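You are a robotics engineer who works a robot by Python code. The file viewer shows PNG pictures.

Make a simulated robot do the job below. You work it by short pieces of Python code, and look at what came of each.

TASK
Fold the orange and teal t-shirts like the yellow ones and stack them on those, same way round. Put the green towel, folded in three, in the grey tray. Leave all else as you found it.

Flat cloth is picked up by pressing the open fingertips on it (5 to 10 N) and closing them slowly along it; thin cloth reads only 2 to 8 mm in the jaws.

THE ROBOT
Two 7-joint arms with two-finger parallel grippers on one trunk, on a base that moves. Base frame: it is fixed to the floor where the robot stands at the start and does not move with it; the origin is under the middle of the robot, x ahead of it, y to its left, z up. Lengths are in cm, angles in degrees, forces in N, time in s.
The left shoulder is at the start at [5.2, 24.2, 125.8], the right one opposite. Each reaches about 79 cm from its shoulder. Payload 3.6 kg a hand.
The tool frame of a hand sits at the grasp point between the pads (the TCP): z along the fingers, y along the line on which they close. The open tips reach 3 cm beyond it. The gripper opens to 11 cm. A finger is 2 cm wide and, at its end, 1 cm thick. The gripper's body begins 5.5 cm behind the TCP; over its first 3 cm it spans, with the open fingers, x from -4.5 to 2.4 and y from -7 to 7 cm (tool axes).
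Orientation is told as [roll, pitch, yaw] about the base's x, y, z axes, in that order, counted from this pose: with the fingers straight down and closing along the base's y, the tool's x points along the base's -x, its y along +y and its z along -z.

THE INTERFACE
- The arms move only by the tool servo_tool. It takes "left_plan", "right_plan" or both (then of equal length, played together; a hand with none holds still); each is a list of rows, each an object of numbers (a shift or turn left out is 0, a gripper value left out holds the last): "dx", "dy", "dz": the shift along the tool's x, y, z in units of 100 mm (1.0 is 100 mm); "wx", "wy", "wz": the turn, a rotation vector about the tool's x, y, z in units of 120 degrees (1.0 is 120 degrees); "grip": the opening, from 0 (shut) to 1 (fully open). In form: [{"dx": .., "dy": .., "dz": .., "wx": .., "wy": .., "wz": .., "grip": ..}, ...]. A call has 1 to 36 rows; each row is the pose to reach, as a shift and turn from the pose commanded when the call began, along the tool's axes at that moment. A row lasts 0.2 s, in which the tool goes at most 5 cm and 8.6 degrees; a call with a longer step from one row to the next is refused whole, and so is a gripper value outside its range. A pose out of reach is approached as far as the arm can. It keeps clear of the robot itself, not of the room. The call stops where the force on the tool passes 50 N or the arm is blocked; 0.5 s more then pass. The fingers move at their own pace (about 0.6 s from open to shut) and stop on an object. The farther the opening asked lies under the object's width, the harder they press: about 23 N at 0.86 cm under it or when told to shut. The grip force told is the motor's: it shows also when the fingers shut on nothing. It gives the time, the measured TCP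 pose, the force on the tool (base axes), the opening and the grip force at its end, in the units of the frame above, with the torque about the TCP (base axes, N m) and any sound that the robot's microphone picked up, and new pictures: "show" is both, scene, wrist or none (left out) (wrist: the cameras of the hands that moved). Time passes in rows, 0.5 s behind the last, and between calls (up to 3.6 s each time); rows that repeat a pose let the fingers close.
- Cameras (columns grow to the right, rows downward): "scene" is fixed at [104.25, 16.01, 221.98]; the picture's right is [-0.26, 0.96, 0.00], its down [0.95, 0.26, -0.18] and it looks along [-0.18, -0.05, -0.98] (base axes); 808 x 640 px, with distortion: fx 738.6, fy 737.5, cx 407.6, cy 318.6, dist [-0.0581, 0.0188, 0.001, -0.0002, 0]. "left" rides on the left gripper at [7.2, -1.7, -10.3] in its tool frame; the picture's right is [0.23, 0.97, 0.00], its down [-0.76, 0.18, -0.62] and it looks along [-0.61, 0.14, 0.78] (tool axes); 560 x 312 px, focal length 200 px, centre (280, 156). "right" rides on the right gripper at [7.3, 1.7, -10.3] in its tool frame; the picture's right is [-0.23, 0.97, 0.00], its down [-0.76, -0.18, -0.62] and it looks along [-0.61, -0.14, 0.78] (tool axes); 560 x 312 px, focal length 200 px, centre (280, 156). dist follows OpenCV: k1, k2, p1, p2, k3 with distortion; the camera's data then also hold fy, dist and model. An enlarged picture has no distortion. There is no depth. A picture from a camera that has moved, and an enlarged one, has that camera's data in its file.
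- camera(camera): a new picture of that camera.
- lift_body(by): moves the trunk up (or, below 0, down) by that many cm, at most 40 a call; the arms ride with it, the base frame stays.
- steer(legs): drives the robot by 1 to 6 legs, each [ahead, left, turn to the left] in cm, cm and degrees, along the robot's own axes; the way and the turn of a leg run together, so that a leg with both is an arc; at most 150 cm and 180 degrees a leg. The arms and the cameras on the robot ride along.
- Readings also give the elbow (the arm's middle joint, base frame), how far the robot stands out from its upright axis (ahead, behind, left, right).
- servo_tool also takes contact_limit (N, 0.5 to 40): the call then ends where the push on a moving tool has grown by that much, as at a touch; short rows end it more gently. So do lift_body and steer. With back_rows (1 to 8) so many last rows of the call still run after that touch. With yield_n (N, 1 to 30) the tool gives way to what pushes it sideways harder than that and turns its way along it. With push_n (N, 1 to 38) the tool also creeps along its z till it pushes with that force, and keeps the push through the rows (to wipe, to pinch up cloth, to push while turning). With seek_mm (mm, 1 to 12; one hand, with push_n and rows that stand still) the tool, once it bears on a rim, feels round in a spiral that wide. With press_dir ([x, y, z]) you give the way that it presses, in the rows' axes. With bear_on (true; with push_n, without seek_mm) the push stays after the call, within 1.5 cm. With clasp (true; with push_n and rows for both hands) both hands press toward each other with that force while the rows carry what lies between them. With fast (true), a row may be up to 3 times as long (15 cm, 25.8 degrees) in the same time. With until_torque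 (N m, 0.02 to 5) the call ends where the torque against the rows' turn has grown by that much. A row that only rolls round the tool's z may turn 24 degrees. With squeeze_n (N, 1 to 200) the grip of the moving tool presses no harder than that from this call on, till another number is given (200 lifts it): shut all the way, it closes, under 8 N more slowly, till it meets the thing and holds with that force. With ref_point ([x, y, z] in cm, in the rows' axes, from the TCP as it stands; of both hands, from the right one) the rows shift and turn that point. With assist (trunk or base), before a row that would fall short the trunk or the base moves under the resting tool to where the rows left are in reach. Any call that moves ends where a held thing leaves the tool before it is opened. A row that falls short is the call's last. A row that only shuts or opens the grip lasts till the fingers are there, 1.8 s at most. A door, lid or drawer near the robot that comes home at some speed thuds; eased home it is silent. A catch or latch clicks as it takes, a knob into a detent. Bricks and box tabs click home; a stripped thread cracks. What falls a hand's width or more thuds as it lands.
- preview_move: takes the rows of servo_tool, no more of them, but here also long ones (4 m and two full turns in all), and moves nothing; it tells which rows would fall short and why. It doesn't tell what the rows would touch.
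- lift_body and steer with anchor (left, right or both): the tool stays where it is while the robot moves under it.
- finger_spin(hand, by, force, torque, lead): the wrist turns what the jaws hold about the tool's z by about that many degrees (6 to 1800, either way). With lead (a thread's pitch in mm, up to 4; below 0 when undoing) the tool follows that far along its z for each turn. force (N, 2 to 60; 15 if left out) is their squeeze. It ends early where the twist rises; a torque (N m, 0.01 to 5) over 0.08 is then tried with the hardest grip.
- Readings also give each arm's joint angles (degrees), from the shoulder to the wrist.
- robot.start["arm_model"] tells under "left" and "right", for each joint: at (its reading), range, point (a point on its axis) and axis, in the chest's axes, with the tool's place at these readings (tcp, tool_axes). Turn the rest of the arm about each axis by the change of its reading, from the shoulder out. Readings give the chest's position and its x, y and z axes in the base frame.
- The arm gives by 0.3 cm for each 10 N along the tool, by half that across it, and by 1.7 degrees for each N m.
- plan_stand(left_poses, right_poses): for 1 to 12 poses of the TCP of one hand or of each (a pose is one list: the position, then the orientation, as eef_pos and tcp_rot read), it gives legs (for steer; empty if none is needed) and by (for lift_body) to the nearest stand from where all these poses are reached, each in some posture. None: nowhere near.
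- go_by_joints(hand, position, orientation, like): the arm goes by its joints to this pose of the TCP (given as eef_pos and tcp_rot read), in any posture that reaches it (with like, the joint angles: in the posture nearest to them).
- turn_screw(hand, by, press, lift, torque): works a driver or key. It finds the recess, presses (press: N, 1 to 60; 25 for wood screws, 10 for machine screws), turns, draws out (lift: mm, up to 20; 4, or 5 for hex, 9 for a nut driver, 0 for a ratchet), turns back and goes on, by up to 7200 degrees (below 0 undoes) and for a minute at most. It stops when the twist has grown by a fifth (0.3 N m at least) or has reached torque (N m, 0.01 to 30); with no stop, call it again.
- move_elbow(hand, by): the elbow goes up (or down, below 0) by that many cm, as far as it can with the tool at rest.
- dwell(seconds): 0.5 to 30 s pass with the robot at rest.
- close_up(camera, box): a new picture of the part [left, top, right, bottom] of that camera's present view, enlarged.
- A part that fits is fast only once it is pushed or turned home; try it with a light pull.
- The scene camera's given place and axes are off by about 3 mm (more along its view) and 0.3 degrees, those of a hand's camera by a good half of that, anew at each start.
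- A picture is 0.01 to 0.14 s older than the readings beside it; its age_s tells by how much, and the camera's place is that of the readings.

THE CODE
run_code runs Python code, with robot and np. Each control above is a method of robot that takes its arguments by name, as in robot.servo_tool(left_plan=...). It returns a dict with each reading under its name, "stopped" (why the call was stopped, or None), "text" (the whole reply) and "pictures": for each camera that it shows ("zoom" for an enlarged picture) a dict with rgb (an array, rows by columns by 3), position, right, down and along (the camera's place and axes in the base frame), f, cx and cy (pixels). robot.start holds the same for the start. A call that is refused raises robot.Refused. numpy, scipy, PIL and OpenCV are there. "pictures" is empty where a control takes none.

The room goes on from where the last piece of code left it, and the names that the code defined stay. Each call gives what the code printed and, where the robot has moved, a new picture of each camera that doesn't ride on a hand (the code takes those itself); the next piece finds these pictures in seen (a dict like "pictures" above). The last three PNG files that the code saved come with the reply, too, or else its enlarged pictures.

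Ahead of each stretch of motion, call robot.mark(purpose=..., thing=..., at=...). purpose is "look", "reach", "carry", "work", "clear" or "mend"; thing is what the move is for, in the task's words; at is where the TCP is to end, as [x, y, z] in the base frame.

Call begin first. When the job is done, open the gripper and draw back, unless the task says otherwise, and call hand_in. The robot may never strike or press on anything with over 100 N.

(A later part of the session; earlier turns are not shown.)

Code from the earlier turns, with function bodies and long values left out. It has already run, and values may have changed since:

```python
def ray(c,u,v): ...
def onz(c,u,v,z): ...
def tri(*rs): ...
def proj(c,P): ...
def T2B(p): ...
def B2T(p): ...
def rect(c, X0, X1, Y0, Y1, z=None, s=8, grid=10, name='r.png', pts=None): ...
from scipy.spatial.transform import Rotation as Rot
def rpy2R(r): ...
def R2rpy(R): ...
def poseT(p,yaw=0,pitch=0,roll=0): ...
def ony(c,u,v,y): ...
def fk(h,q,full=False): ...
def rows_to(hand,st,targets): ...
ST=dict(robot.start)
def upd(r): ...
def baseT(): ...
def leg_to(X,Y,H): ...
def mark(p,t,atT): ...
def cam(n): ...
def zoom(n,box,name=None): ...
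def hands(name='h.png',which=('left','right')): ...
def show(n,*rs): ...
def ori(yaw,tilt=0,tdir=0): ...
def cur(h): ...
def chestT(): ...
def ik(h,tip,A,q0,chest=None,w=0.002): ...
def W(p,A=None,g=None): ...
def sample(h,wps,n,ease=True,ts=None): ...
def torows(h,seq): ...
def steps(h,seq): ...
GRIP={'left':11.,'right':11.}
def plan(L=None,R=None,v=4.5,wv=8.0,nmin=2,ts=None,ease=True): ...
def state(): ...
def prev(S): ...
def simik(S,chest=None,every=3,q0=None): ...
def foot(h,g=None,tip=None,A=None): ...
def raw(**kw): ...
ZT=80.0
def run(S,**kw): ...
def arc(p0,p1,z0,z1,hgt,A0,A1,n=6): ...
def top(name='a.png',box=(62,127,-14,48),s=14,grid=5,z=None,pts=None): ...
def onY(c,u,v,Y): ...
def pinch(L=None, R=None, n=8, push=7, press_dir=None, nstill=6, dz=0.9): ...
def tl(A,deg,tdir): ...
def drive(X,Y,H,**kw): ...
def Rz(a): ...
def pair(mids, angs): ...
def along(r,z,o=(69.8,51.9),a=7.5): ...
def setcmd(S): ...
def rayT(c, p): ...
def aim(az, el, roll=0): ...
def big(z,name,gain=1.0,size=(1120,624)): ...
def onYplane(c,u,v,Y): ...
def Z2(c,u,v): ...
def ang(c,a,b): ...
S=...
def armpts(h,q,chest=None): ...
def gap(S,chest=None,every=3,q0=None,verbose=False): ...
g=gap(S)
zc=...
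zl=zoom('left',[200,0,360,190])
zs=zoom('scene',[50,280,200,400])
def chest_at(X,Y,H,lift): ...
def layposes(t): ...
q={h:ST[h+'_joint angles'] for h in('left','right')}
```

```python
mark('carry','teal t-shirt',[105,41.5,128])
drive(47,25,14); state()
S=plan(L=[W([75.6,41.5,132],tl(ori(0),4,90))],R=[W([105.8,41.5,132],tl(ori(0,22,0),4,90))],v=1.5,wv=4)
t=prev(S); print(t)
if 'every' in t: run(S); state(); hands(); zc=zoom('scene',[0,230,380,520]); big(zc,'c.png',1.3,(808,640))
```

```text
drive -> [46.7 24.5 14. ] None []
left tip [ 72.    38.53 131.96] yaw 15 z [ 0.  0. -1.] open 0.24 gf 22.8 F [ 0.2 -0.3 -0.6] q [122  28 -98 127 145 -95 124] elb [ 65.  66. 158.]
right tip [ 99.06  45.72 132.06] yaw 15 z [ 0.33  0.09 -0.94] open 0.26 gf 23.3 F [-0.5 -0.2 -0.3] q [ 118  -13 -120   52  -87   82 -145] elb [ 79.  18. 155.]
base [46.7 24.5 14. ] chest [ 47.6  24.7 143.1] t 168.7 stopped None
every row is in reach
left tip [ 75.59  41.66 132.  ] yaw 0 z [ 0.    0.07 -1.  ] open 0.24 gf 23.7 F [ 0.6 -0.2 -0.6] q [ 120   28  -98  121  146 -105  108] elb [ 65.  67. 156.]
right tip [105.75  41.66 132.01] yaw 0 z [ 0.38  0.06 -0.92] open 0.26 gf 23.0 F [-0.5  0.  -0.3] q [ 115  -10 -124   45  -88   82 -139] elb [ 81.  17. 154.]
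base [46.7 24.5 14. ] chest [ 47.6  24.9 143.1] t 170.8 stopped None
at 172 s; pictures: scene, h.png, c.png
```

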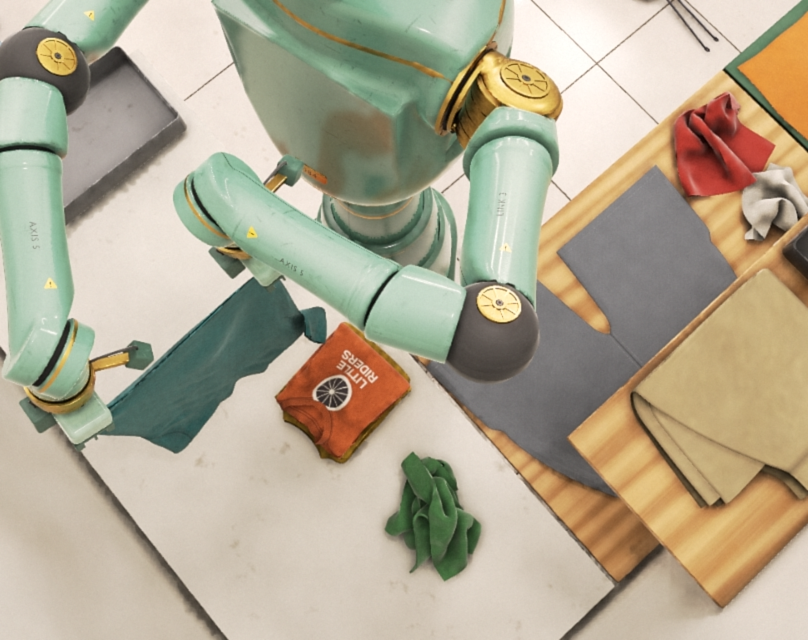

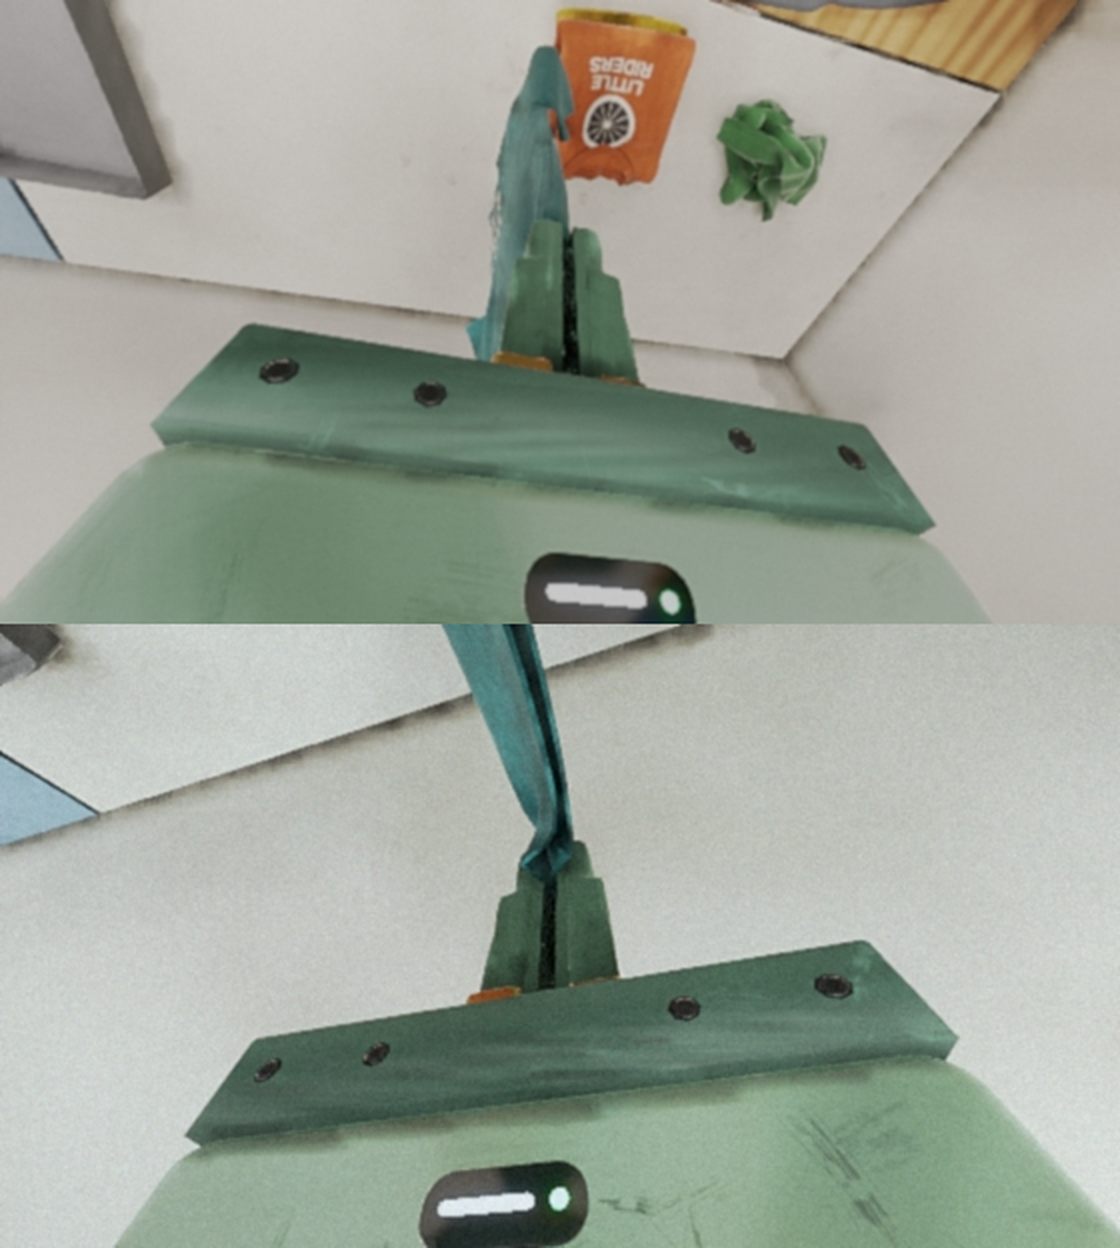

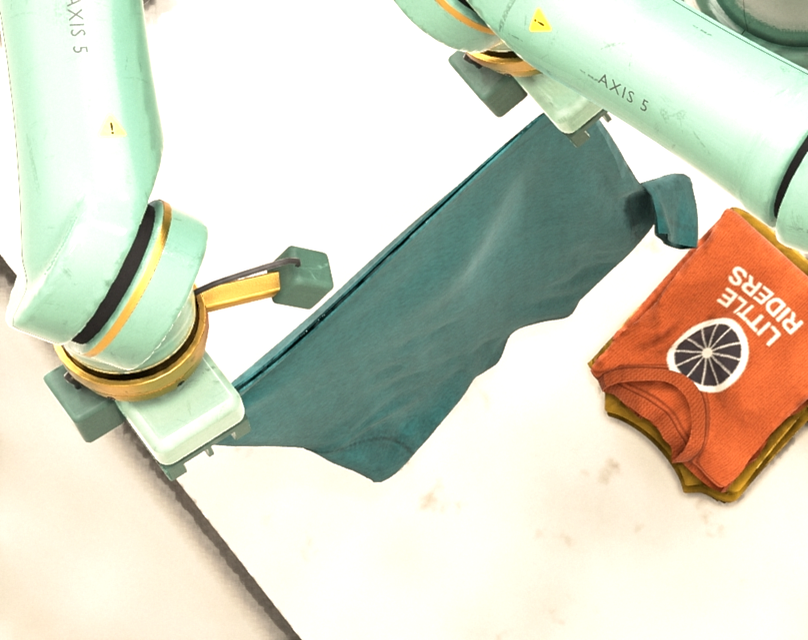

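```python
r=upd(robot.lift_body(by=-7.5)); print(r['stopped']); state()
def layw(ts):
    L=[];R=[]
    for t in ts:
        (pl,Al),(pr,Ar)=layposes(t); pr[0]=105.8;pl[0]=75.6; L.append(W(pl,Al));R.append(W(pr,Ar))
    return dict(L=L,R=R)
mark('work','teal t-shirt',[105.5,-4.8,84.7])
S=plan(**layw([.05,.1,.25,.46]),v=2.6)
t=prev(S); print(t,len(S['left']))
if 'every' in t: run(S); state(); hands(); top()
```

```text
None
left tip [ 75.56  41.71 124.52] yaw -0 z [ 0.    0.07 -1.  ] open 0.24 gf 22.8 F [ 0.3 -0.1 -0.6] q [ 133   26 -111  122  147  -90   97] elb [ 64.  65. 154.]
right tip [105.69  41.66 124.62] yaw 0 z [ 0.37  0.07 -0.93] open 0.26 gf 23.0 F [-0.7 -0.1 -0.3] q [ 116   -8 -119   49  -94   84 -137] elb [ 82.  16. 146.]
base [46.7 24.5 14. ] chest [ 48.3  25.1 135.6] t 174.8 stopped None
every row is in reach 15
left tip [ 75.66  19.26 104.66] yaw 0 z [-0.    0.16 -0.99] open 0.24 gf 22.5 F [ 0.4 -0.1 -0.4] q [  99  -22 -112   90  124  -89  121] elb [ 75.  42. 138.]
right tip [105.99  19.29 104.53] yaw -0 z [ 0.26  0.16 -0.95] open 0.26 gf 22.1 F [-0.3 -0.1  0. ] q [ 103   33 -126   88 -105   54 -122] elb [ 86.  -6. 139.]
base [46.7 24.5 14. ] chest [ 48.4  25.1 135.6] t 178.4 stopped None
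at 179 s; pictures: scene, h.png, a.png
```

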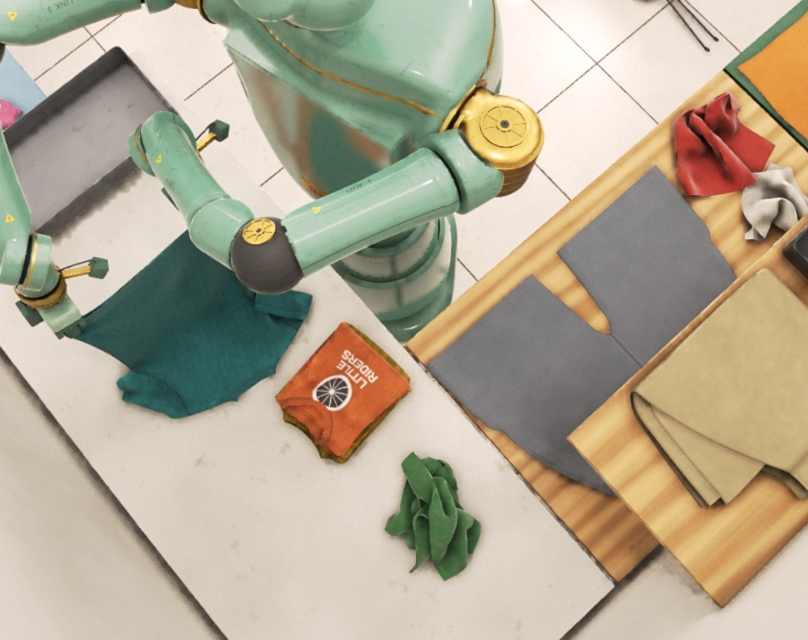

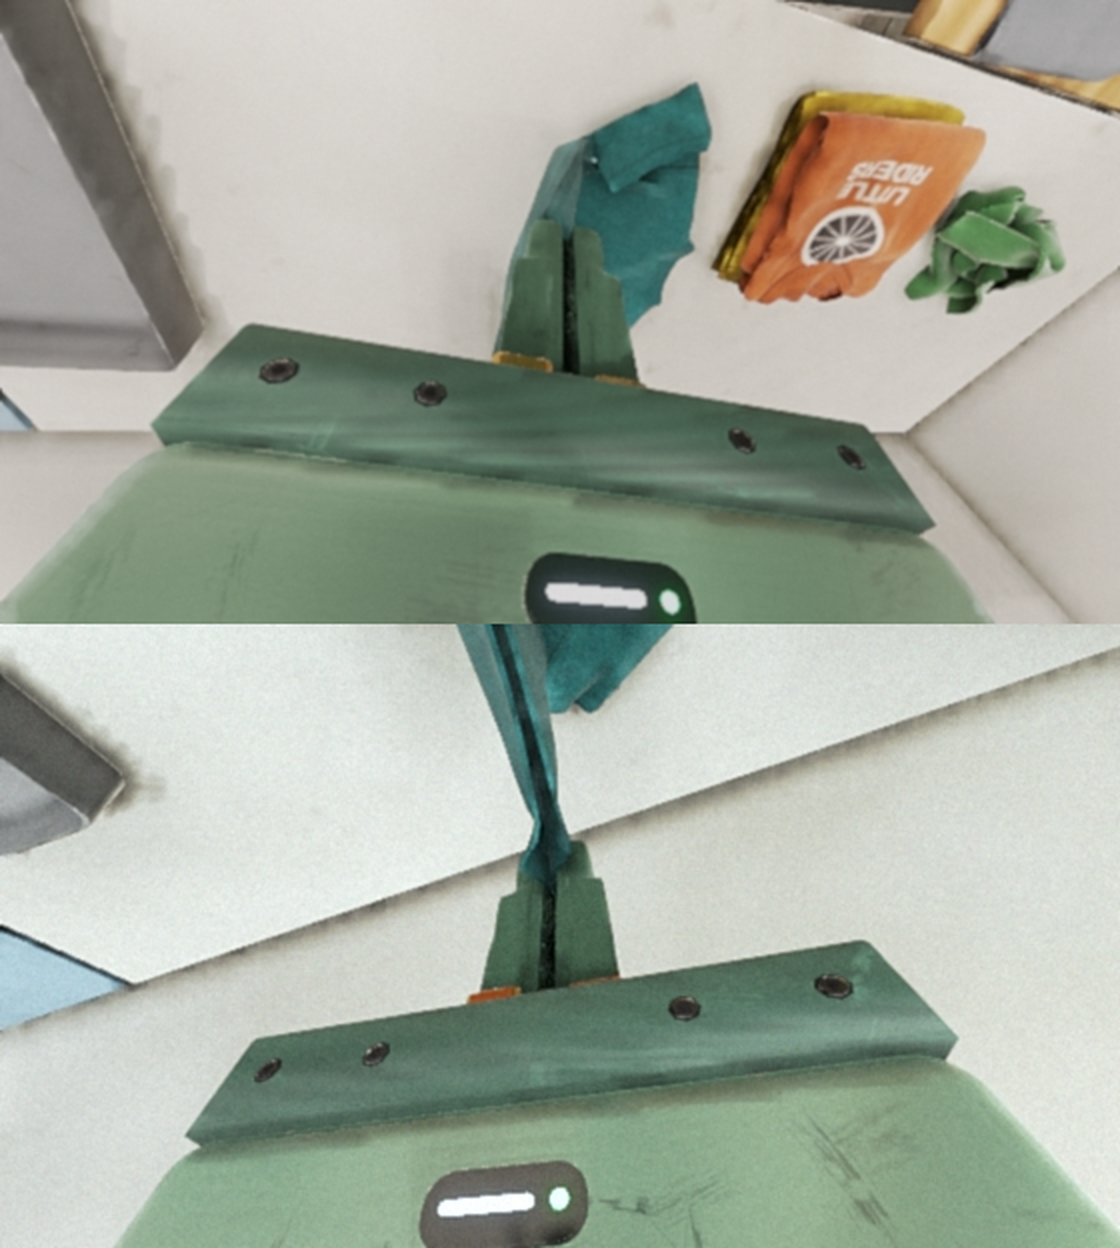

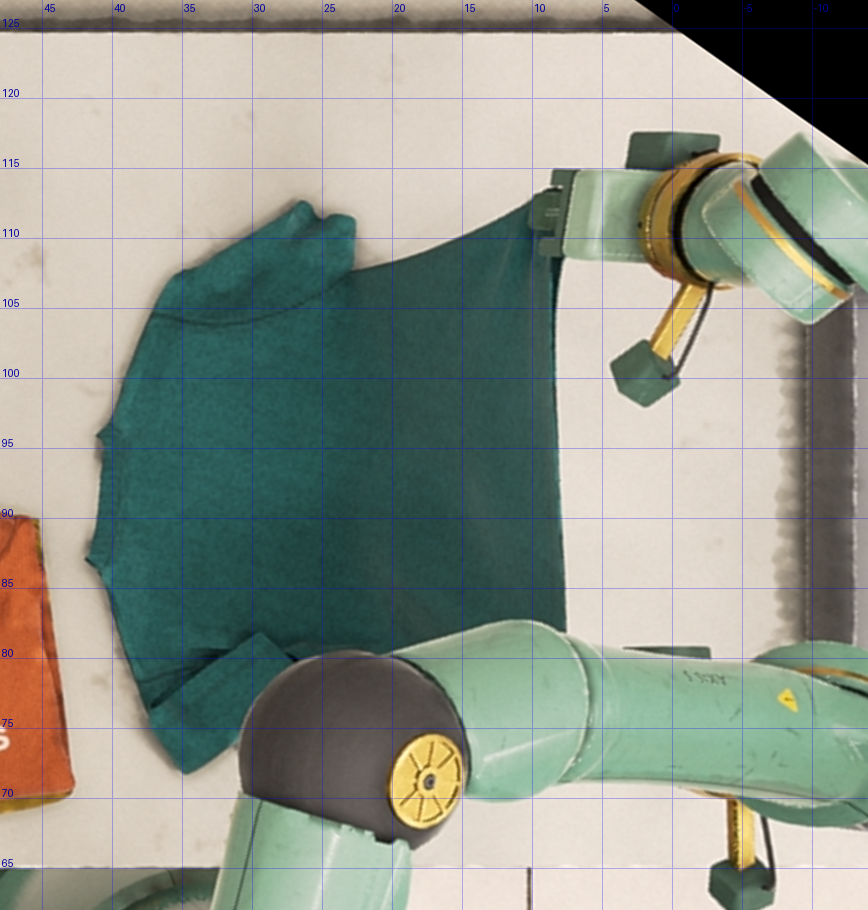

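```python
drive(44.5,13,5,anchor='both'); state()
r=upd(robot.lift_body(by=-17,anchor='both')); print(r['stopped']); state()
S=plan(L=[W([75.6,10,95],tl(ori(0),10,90)),W([75.6,2.5,85],tl(ori(0),10,90))],R=[W([105.8,10,95],tl(ori(0,10,0),12,90)),W([105.8,2.5,85],tl(ori(0,6,0),14,90))],v=2.4)
t=prev(S); print(t,len(S['left']),gap(S))
```

```text
drive -> [44.9 13.6  5.4] None []
left tip [ 75.73  19.69 104.6 ] yaw 0 z [-0.    0.17 -0.99] open 0.24 gf 22.8 F [ 0.4 -0.1 -0.4] q [ 103    6 -118  113  116  -84  122] elb [ 77.  41. 140.]
right tip [106.02  19.85 104.56] yaw 0 z [ 0.26  0.16 -0.95] open 0.26 gf 22.9 F [-0.3 -0.2  0.1] q [  92   -2 -117   47  -95   63 -141] elb [ 81.  -4. 134.]
base [44.9 13.6  5.4] chest [ 46.3  13.7 135.6] t 182.6 stopped None
None
left tip [ 75.71  19.66 104.67] yaw 0 z [-0.    0.17 -0.99] open 0.24 gf 23.4 F [ 0.4 -0.1 -0.4] q [ 132   11 -103  120  147  -95  124] elb [ 76.  44. 135.]
right tip [105.99  19.78 104.67] yaw 0 z [ 0.26  0.16 -0.95] open 0.26 gf 23.5 F [-0.4 -0.1  0.1] q [ 120    5 -113   67  -93   77 -138] elb [ 84.  -7. 129.]
base [44.9 13.6  5.4] chest [ 50.2  14.  118.6] t 185.8 stopped None
every row is in reach 14 [10.5, 11.3, 10.9, 9.5, 9.2, 9.2]
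at 186 s; pictures: scene
```

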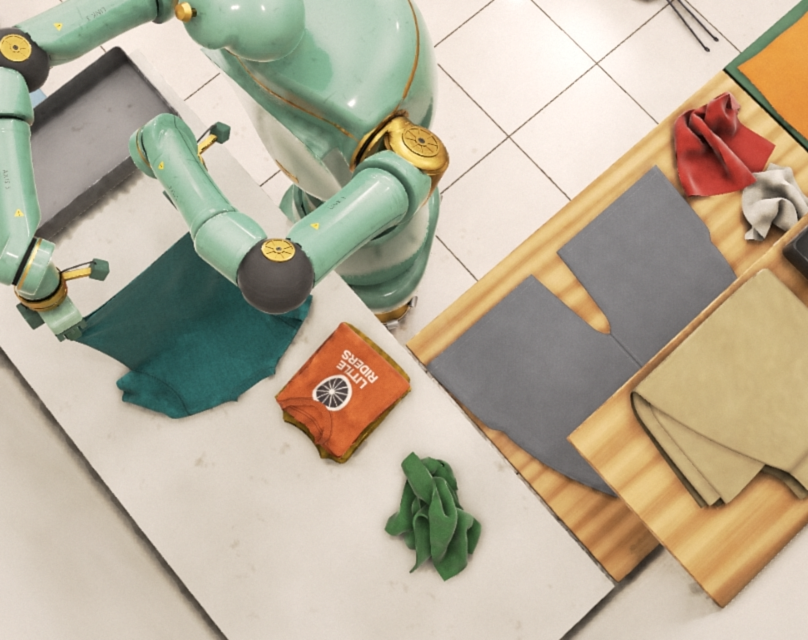

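```python
run(S); b=baseT(); drive(b[0]-0.3,b[1]-5.8,b[2]); state()
pl=cur('left')[0];pr=cur('right')[0]
S=plan(L=[W([pl[0],pl[1]-0.3,81.4])],R=[W([pr[0],pl[1]-0.3,81.6])],v=1.2)
t=prev(S); print(t); run(S); state(); top(); hands();
```

```text
drive -> [44.5  7.8  5.4] None []
left tip [75.36 -3.2  84.93] yaw 0 z [ 0.    0.18 -0.98] open 0.24 gf 22.9 F [ 0.2 -0.2 -0.3] q [  94  -23 -109   84  120 -100  132] elb [ 78.  20. 115.]
right tip [105.49  -3.21  84.85] yaw -0 z [ 0.1   0.25 -0.96] open 0.26 gf 23.4 F [-0.1 -0.2  0.1] q [ 100   30 -116   75  -92   60 -150] elb [ 84. -26. 118.]
base [44.5  7.8  5.4] chest [ 49.9   8.2 118.6] t 191.4 stopped None
every row is in reach
left tip [75.4  -3.48 81.42] yaw 0 z [ 0.    0.18 -0.98] open 0.24 gf 22.7 F [-0.  -0.1 -0.2] q [  87  -24 -110   80  115 -100  131] elb [ 78.  20. 112.]
right tip [105.5   -3.42  81.6 ] yaw -0 z [ 0.1   0.25 -0.96] open 0.26 gf 23.0 F [-0.1 -0.4  0.8] q [  96   29 -116   72  -92   57 -151] elb [ 84. -26. 116.]
base [44.5  7.8  5.4] chest [ 49.9   8.3 118.6] t 192.9 stopped None
at 194 s; pictures: scene, a.png, h.png
```

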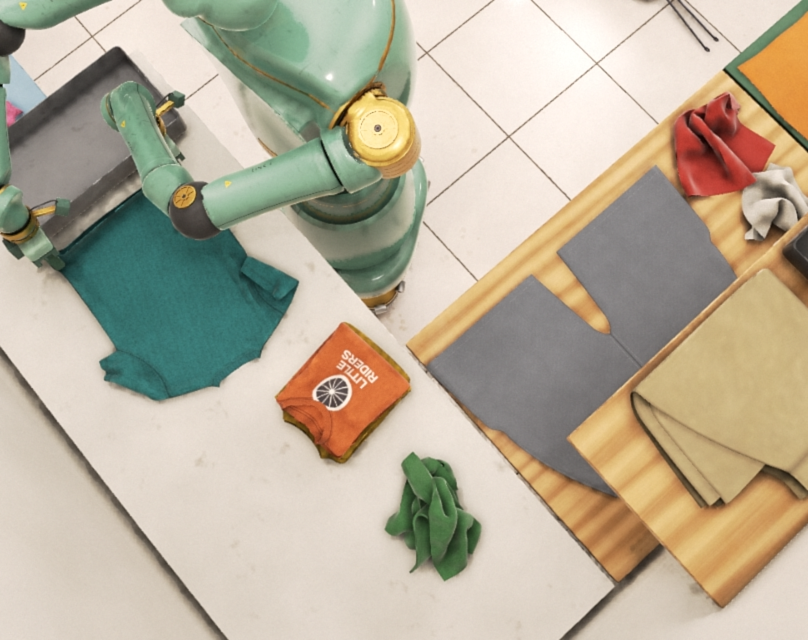

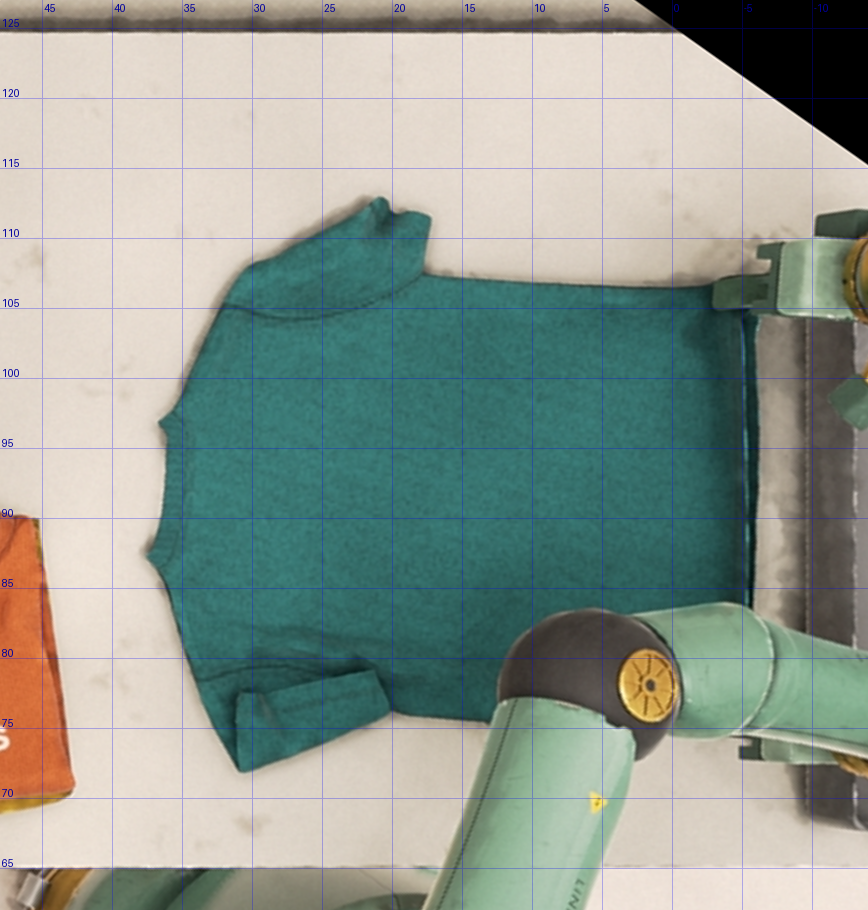

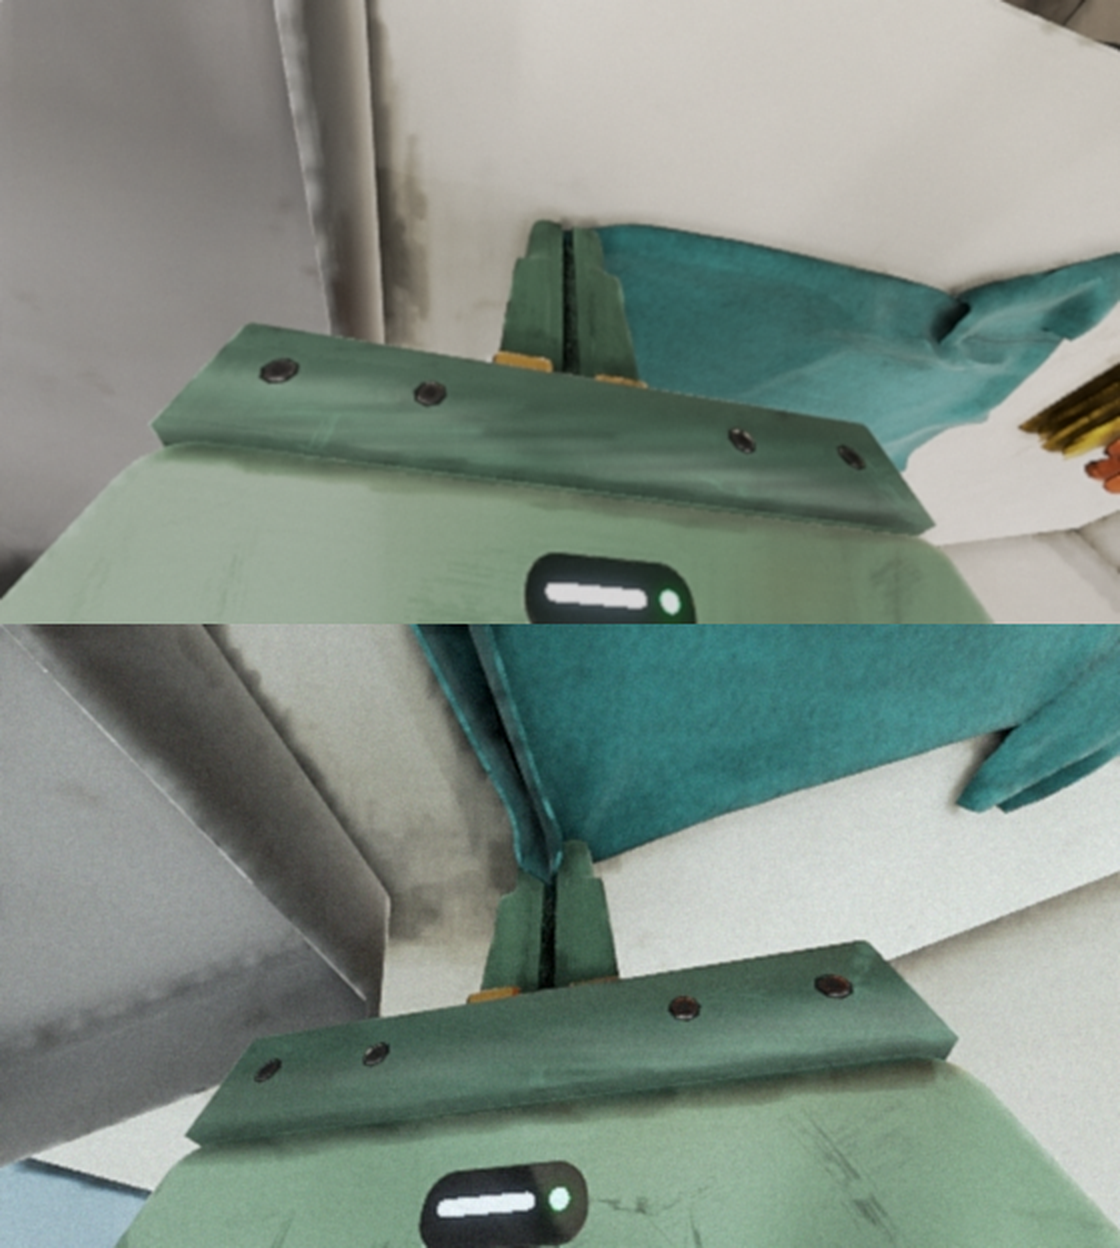

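```python
mark('clear','teal t-shirt',[75.4,-3,90])
pl,Al=cur('left');pr,Ar=cur('right')
S=plan(L=[W(pl+[0,0,0.6],None,4.0),W(pl+[0,0.3,5.5],tl(ori(0),6,90),4.0)],R=[W(pr+[0,-0.5,0.7],None,4.0),W(pr+[0,-0.8,5.5],tl(ori(0,5,0),8,90),4.0)],ts=[0,4,7],nmin=7)
print(prev(S)); run(S)
mark('reach','teal t-shirt',[75,29.5,89])
S=plan(L=[W([76,14,90],ori(-40),3.8),W([75.5,28,88],ori(-90),3.8)],R=[W([99,-5,89],ori(-30),3.6),W([81,-4,87],ori(-90),3.4)],ts=[0,1,2])
t=prev(S); g=gap(S); print(t,g)
if 'every' in t and min(g)>2: run(S); state(); zt=top(); cl,cr=hands()
```

```text
every row is in reach
every row is in reach [9.8, 13.8, 14.0, 14.9, 15.6, 17.0, 17.6]
left tip [75.4  28.03 87.99] yaw -90 z [ 0. -0. -1.] open 3.96 gf 0.0 F [-0.  -0.4 -0.2] q [  78   50  -88  137  106 -110   27] elb [ 69.  56. 111.]
right tip [80.99 -4.08 87.04] yaw -90 z [ 0.   -0.01 -1.  ] open 3.36 gf 0.0 F [-0.  -0.5  0.1] q [ 109   37 -122  130 -122   77  -14] elb [ 82. -30. 122.]
base [44.5  7.8  5.4] chest [ 49.9   8.3 118.7] t 199.8 stopped None
at 200 s; pictures: scene, a.png, h.png
```

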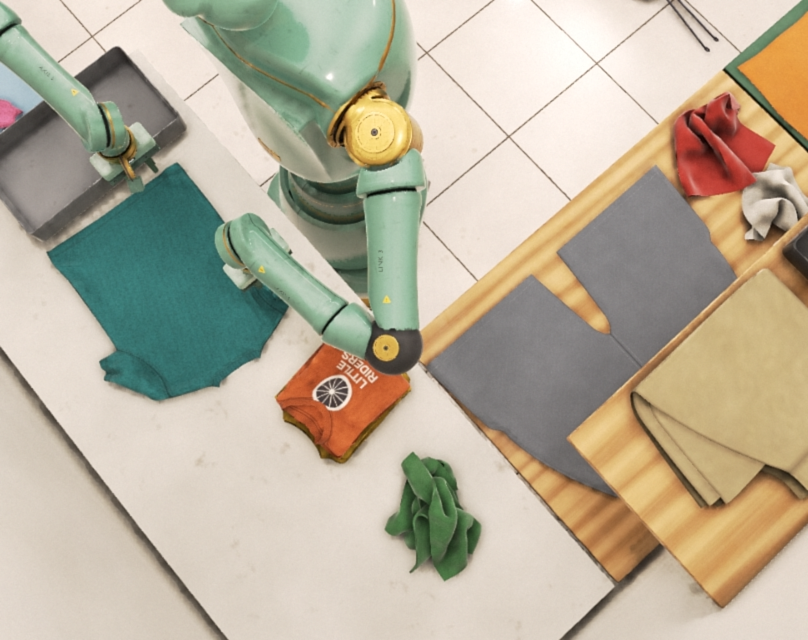

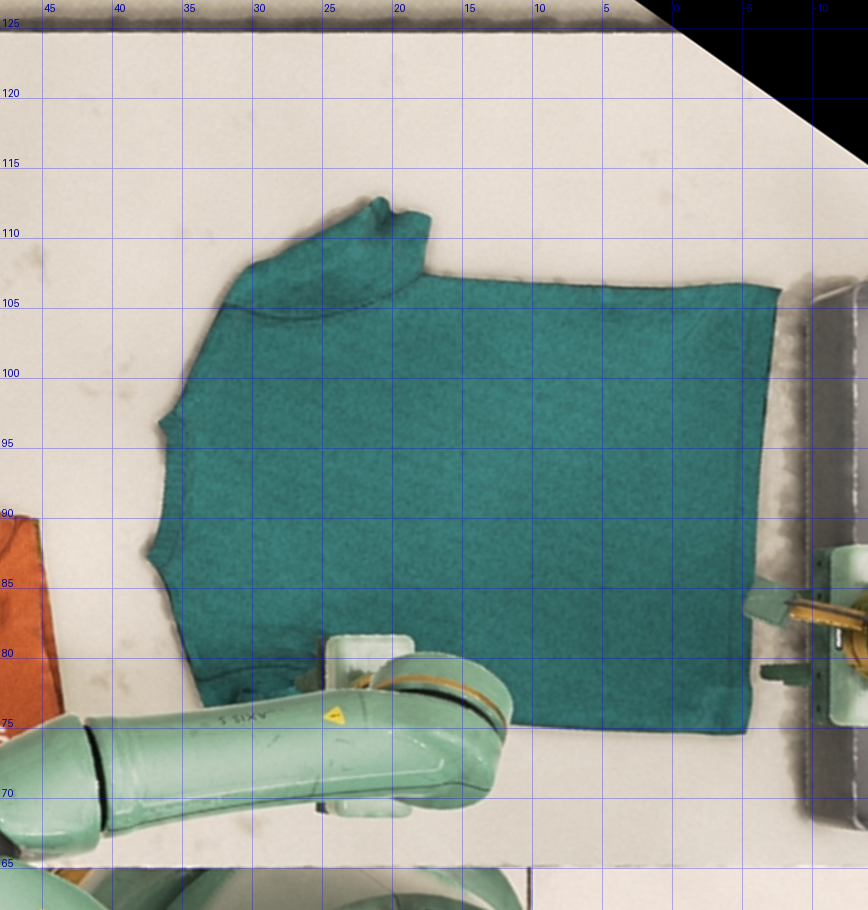

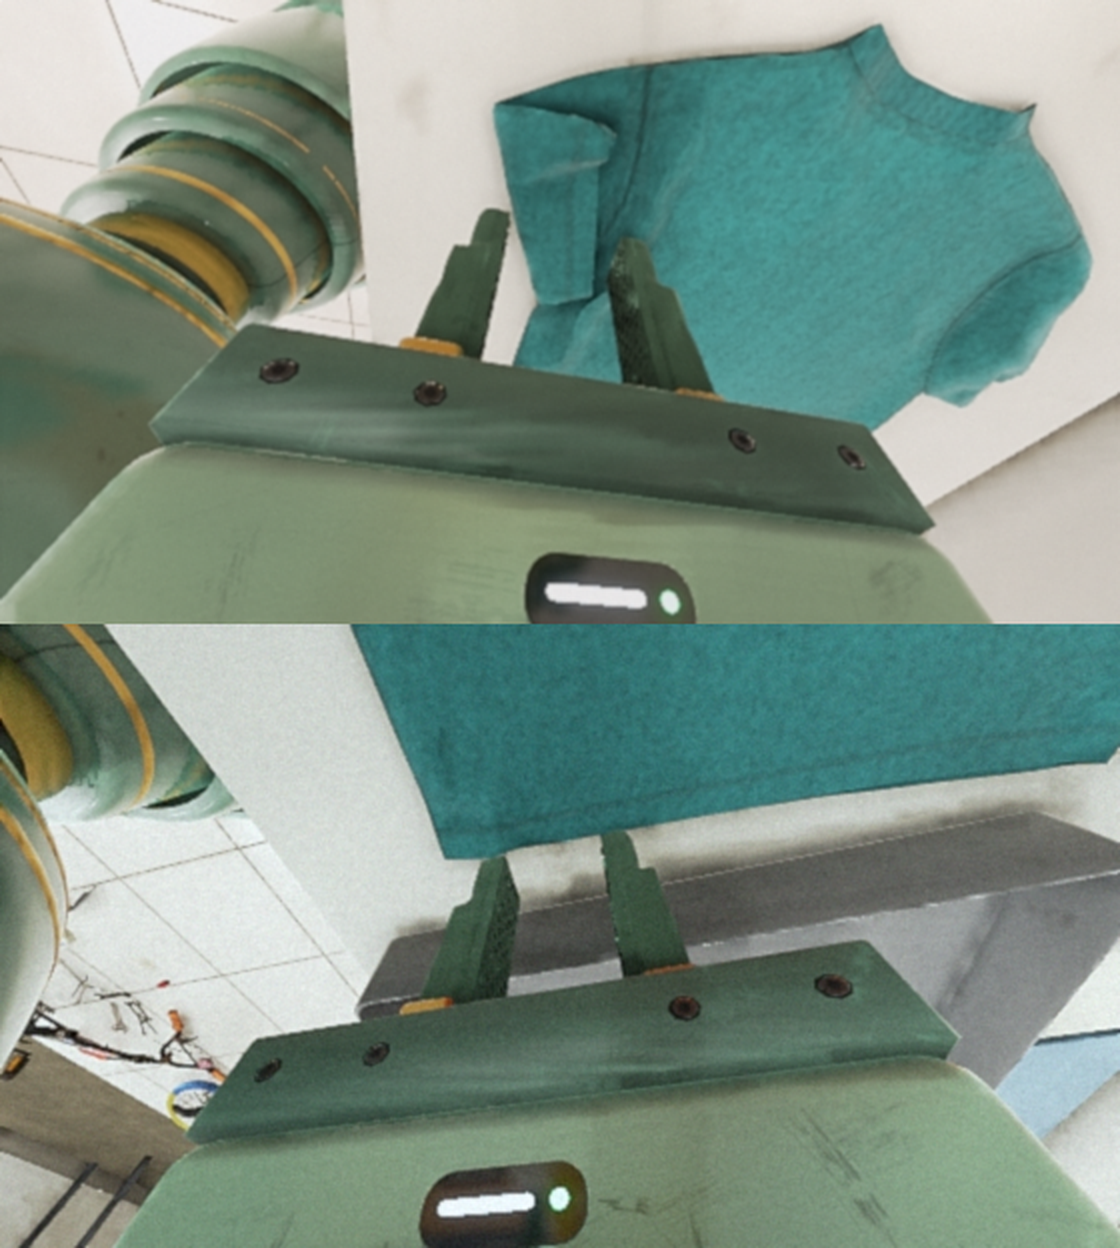

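```python
zl=zoom('left',[220,20,370,170]); big(zl,'a.png',1.4)
rect(cl,68,88,18,38,z=ZT+1.0,s=34,grid=2,name='b.png',pts=foot('left'))
print(B2T(onz(cr,222,117,ZT+.2)).round(1),B2T(onz(cr,177,1,ZT+.2)).round(1))
So=seen['scene']
for n,a,b in [('tip',[77.6,30.9,80],(307,65)),('fold corner',[71.9,30.9,80],(247.5,52)),('low corner',[79.2,21.4,80],(296,148)),('low fold',[76.2,20.2,80],(269,152))]:
    show(n,rayT(So,a),ray(cl,*b))
```

```text
[74.  -5.6 80.2] [74.6  4.8 80.2]
tip [77.62 30.62 79.3 ] [0.09 0.09]
fold corner [71.68 30.48 79.15] [0.25 0.25]
low corner [79.02 21.85 81.7 ] [0.21 0.21]
low fold [75.97 20.95 82.35] [0.27 0.27]
at 200 s; pictures: a.png, b.png
```

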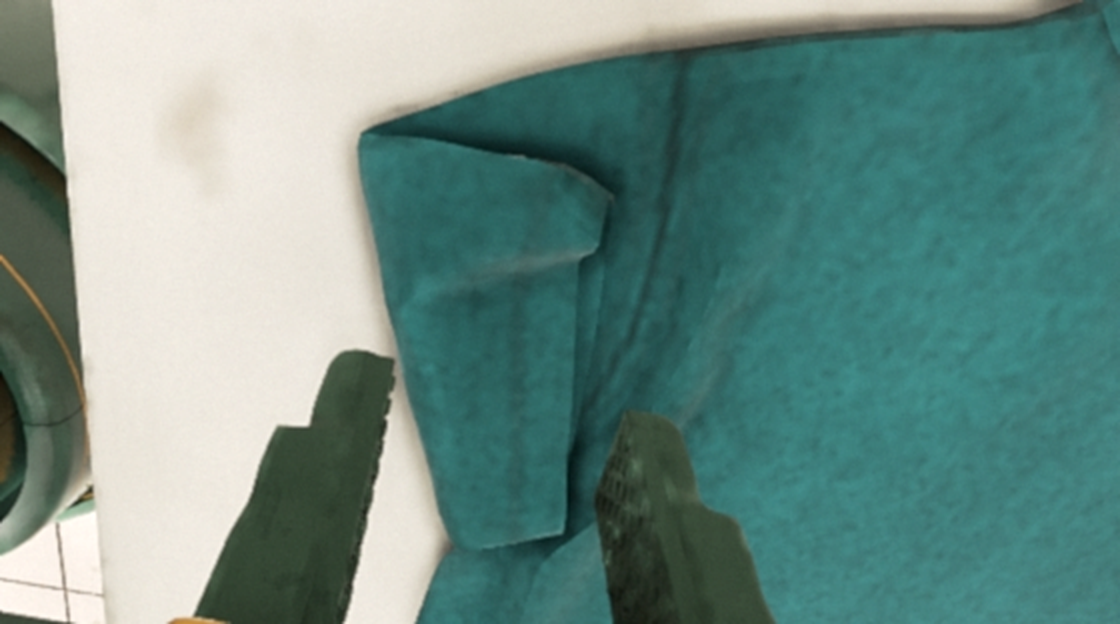

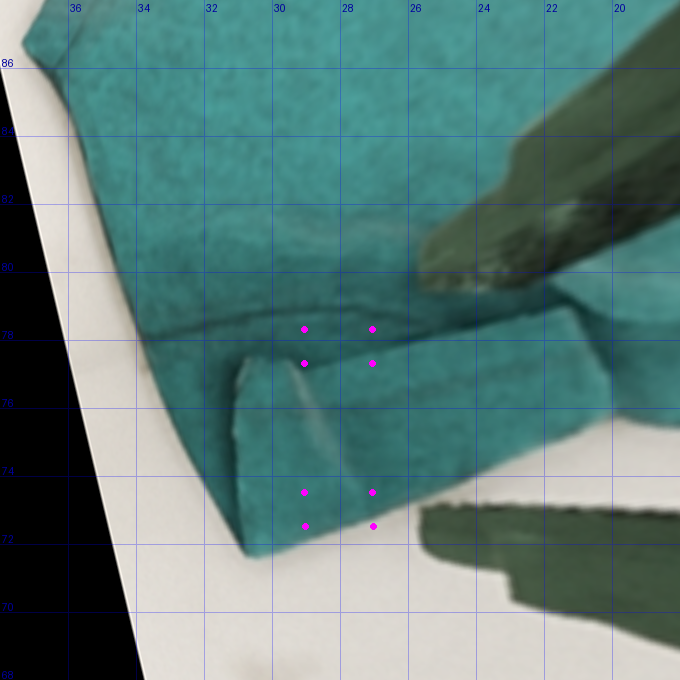

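```python
mark('reach','teal t-shirt',[76,29.9,83.6])
S=plan(L=[W([75.9,29.6,85],ori(-15),4),W([76.0,29.9,83],ori(10),4)],R=[W([77.3,-3.6,84.5]),W([76.6,-3.5,82.5])],ts=[0,3,4.3])
t=prev(S); print(t)
if 'every' in t:
    run(S); state(); cl=cam('left'); rect(cl,68,84,22,38,z=ZT+1.2,s=40,grid=2,name='b.png',pts=foot('left')); zl2=zoom('left',[200,50,360,150]); big(zl2,'a.png',1.4)
```

```text
every row is in reach
left tip [76.08 29.9  83.01] yaw 10 z [-0.  0. -1.] open 3.96 gf 0.1 F [-0.1 -0.3 -0.1] q [  76   52  -95  132   95 -100  118] elb [ 67.  57. 110.]
right tip [76.52 -3.51 82.5 ] yaw -90 z [ 0. -0. -1.] open 3.36 gf 0.1 F [-0.1 -0.2  0.1] q [ 101   34 -125  134 -135   77   -2] elb [ 83. -28. 118.]
base [44.5  7.8  5.4] chest [ 49.9   8.3 118.6] t 203.5 stopped None
at 203 s; pictures: scene, b.png, a.png
```

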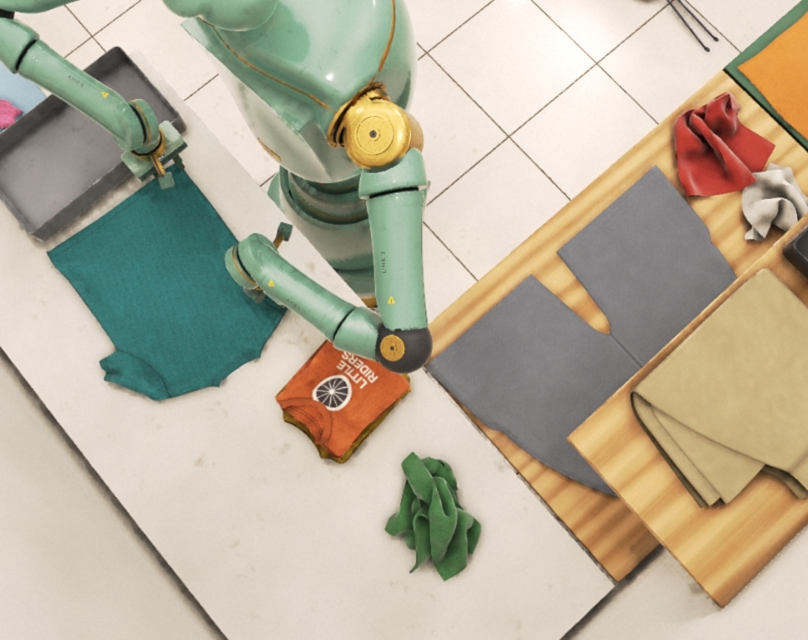

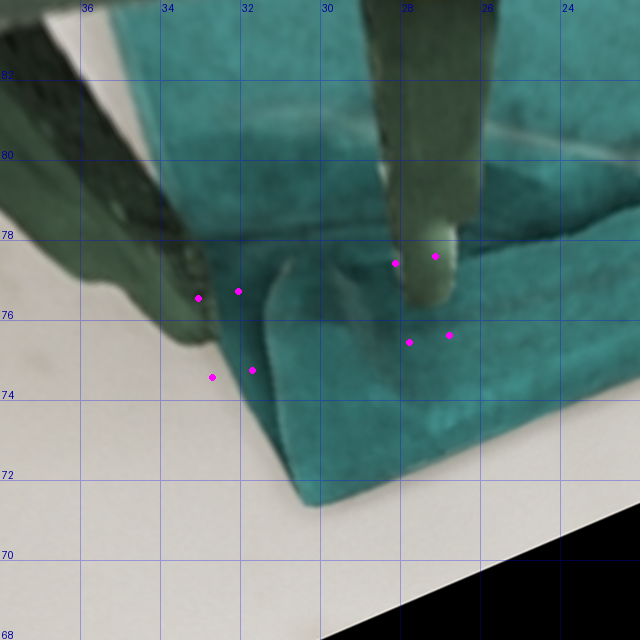

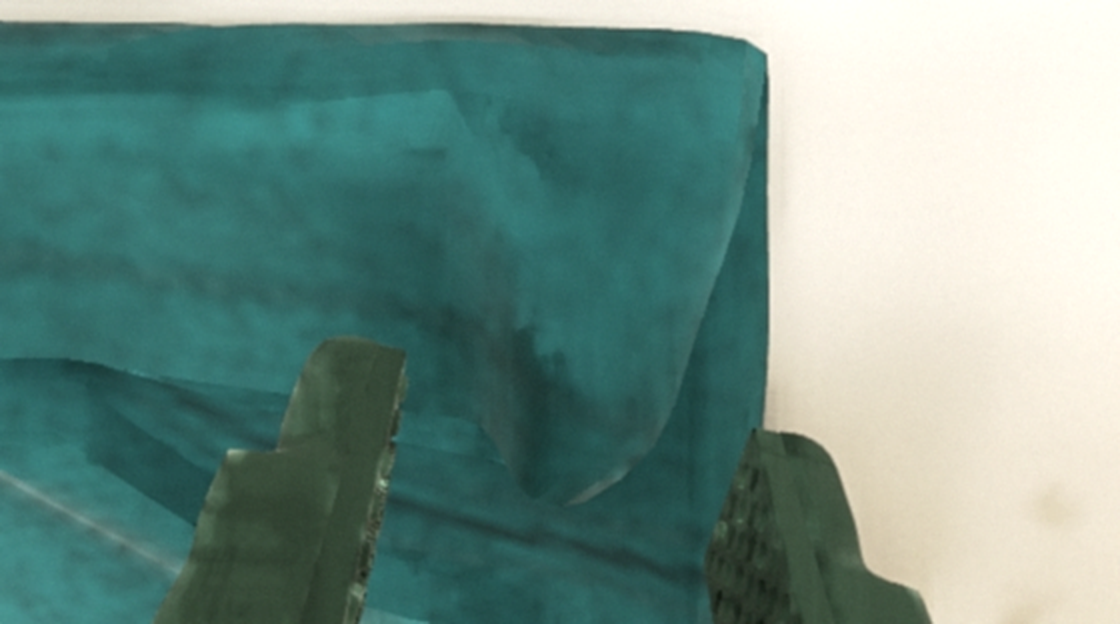

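```python
show('tip',Z2(zl,611,195),Z2(zl2,570,504)); show('tip2',Z2(zl,598,248),Z2(zl2,535,495));show('tip3',Z2(zl,578,262),Z2(zl2,480,425)); show('corner',Z2(zl,361,133),Z2(zl2,766,52))
```

```text
tip [77.44 30.76 81.3 ] [0.09 0.09]
tip2 [77.17 29.95 82.22] [0.11 0.11]
tip3 [77.08 29.13 80.97] [0.06 0.06]
corner [71.52 30.59 80.32] [0.07 0.07]
at 203 s; pictures: none, as the robot has not moved
```

```python
def pinch(L=None,R=None,n=7,push=7,press_dir=None,nstill=5,dz=0.8,gend=1.3):
    kw={}
    for h,sh in(('left',L),('right',R)):
        if sh is None: continue
        p,A=cur(h);g0=GRIP[h];rows=[]
        dn=A.T@np.array([0,0,-dz/10]); shv=A.T@np.array([sh[0],sh[1],0])/10
        row=lambda d,**k: dict(dx=float(d[0]),dy=float(d[1]),dz=float(d[2]),**k)
        for i in range(nstill): rows.append(row(dn))
        for t in np.arange(1,n+1)/n:
            g=g0+(gend-g0)*t; rows.append(row(dn+shv*(g0-g)/g0,grip=float(g/11)))
        rows+=[row(dn+shv,grip=0.)]*3
        kw[h+'_plan']=rows
    if press_dir is not None: kw['press_dir']=[float(x) for x in press_dir]
    return raw(push_n=push,**kw)
S=plan(L=[W([76.0,30.1,80.75])],R=[W([76.6,-3.5,81.3])],v=1.0); run(S)
raw(left_plan=[dict(grip=0.)]*2)
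pinch(R=(1.4,0),n=4); state(); hands()
```

```text
left tip [75.89 30.14 80.75] yaw 10 z [-0.01  0.   -1.  ] open 0.29 gf 9.0 F [ 0.2 -0.3  0.3] q [ 72  52 -95 130  91 -98 116] elb [ 67.  57. 109.]
right tip [77.88 -3.48 80.25] yaw -89 z [ 0.   -0.01 -1.  ] open 0.48 gf 4.9 F [-1.9 -0.4  7.2] q [  98   33 -126  129 -136   74   -4] elb [ 83. -28. 117.]
base [44.5  7.8  5.4] chest [ 49.8   8.3 118.7] t 212.7 stopped None
at 213 s; pictures: scene, h.png
```

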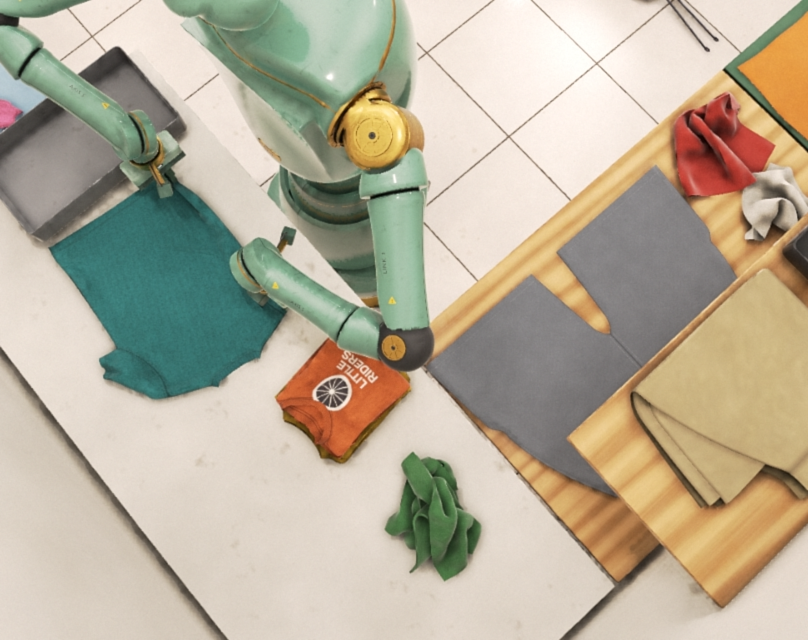

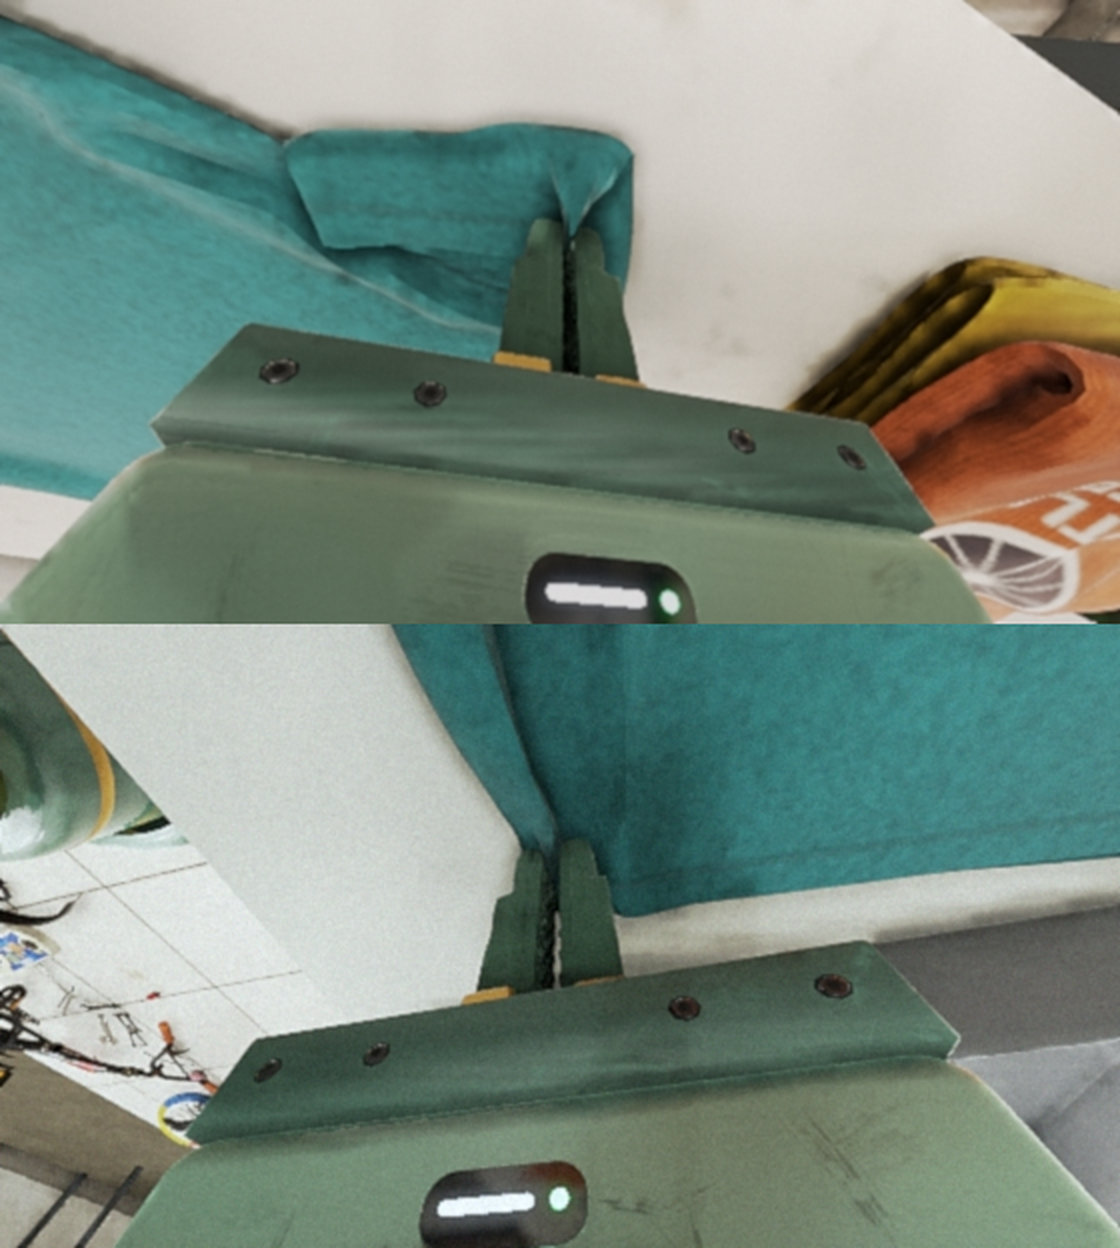

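```python
mark('work','teal t-shirt',[96.8,26.3,84.5])
S=plan(L=[W([76.5,29.8,84],ori(6)),W([79,29,87.5],ori(-2)),W([84,28,89],ori(-12))],
       R=[W([78.2,-3.5,81.8],ori(-90,3,180)),W([79.2,-3.5,83.0],ori(-90,7,180)),W([81.0,-3.5,83.5],ori(-90,12,180))],v=1.8)
print(prev(S)); run(S); state(); top(); hands();
```

```text
every row is in reach
left tip [84.08 28.   89.02] yaw -12 z [ 0.01  0.01 -1.  ] open 0.29 gf 9.3 F [-0.1 -0.2 -0.2] q [  84   43  -88  119  112 -108   93] elb [ 72.  54. 112.]
right tip [81.18 -3.54 83.31] yaw -90 z [-0.21  0.   -0.98] open 0.46 gf 5.1 F [ 0.2 -0.7  0.1] q [ 102   35 -121  117 -109   76  -28] elb [ 82. -29. 118.]
base [44.5  7.8  5.4] chest [ 49.9   8.3 118.6] t 215.3 stopped None
at 216 s; pictures: scene, a.png, h.png
```

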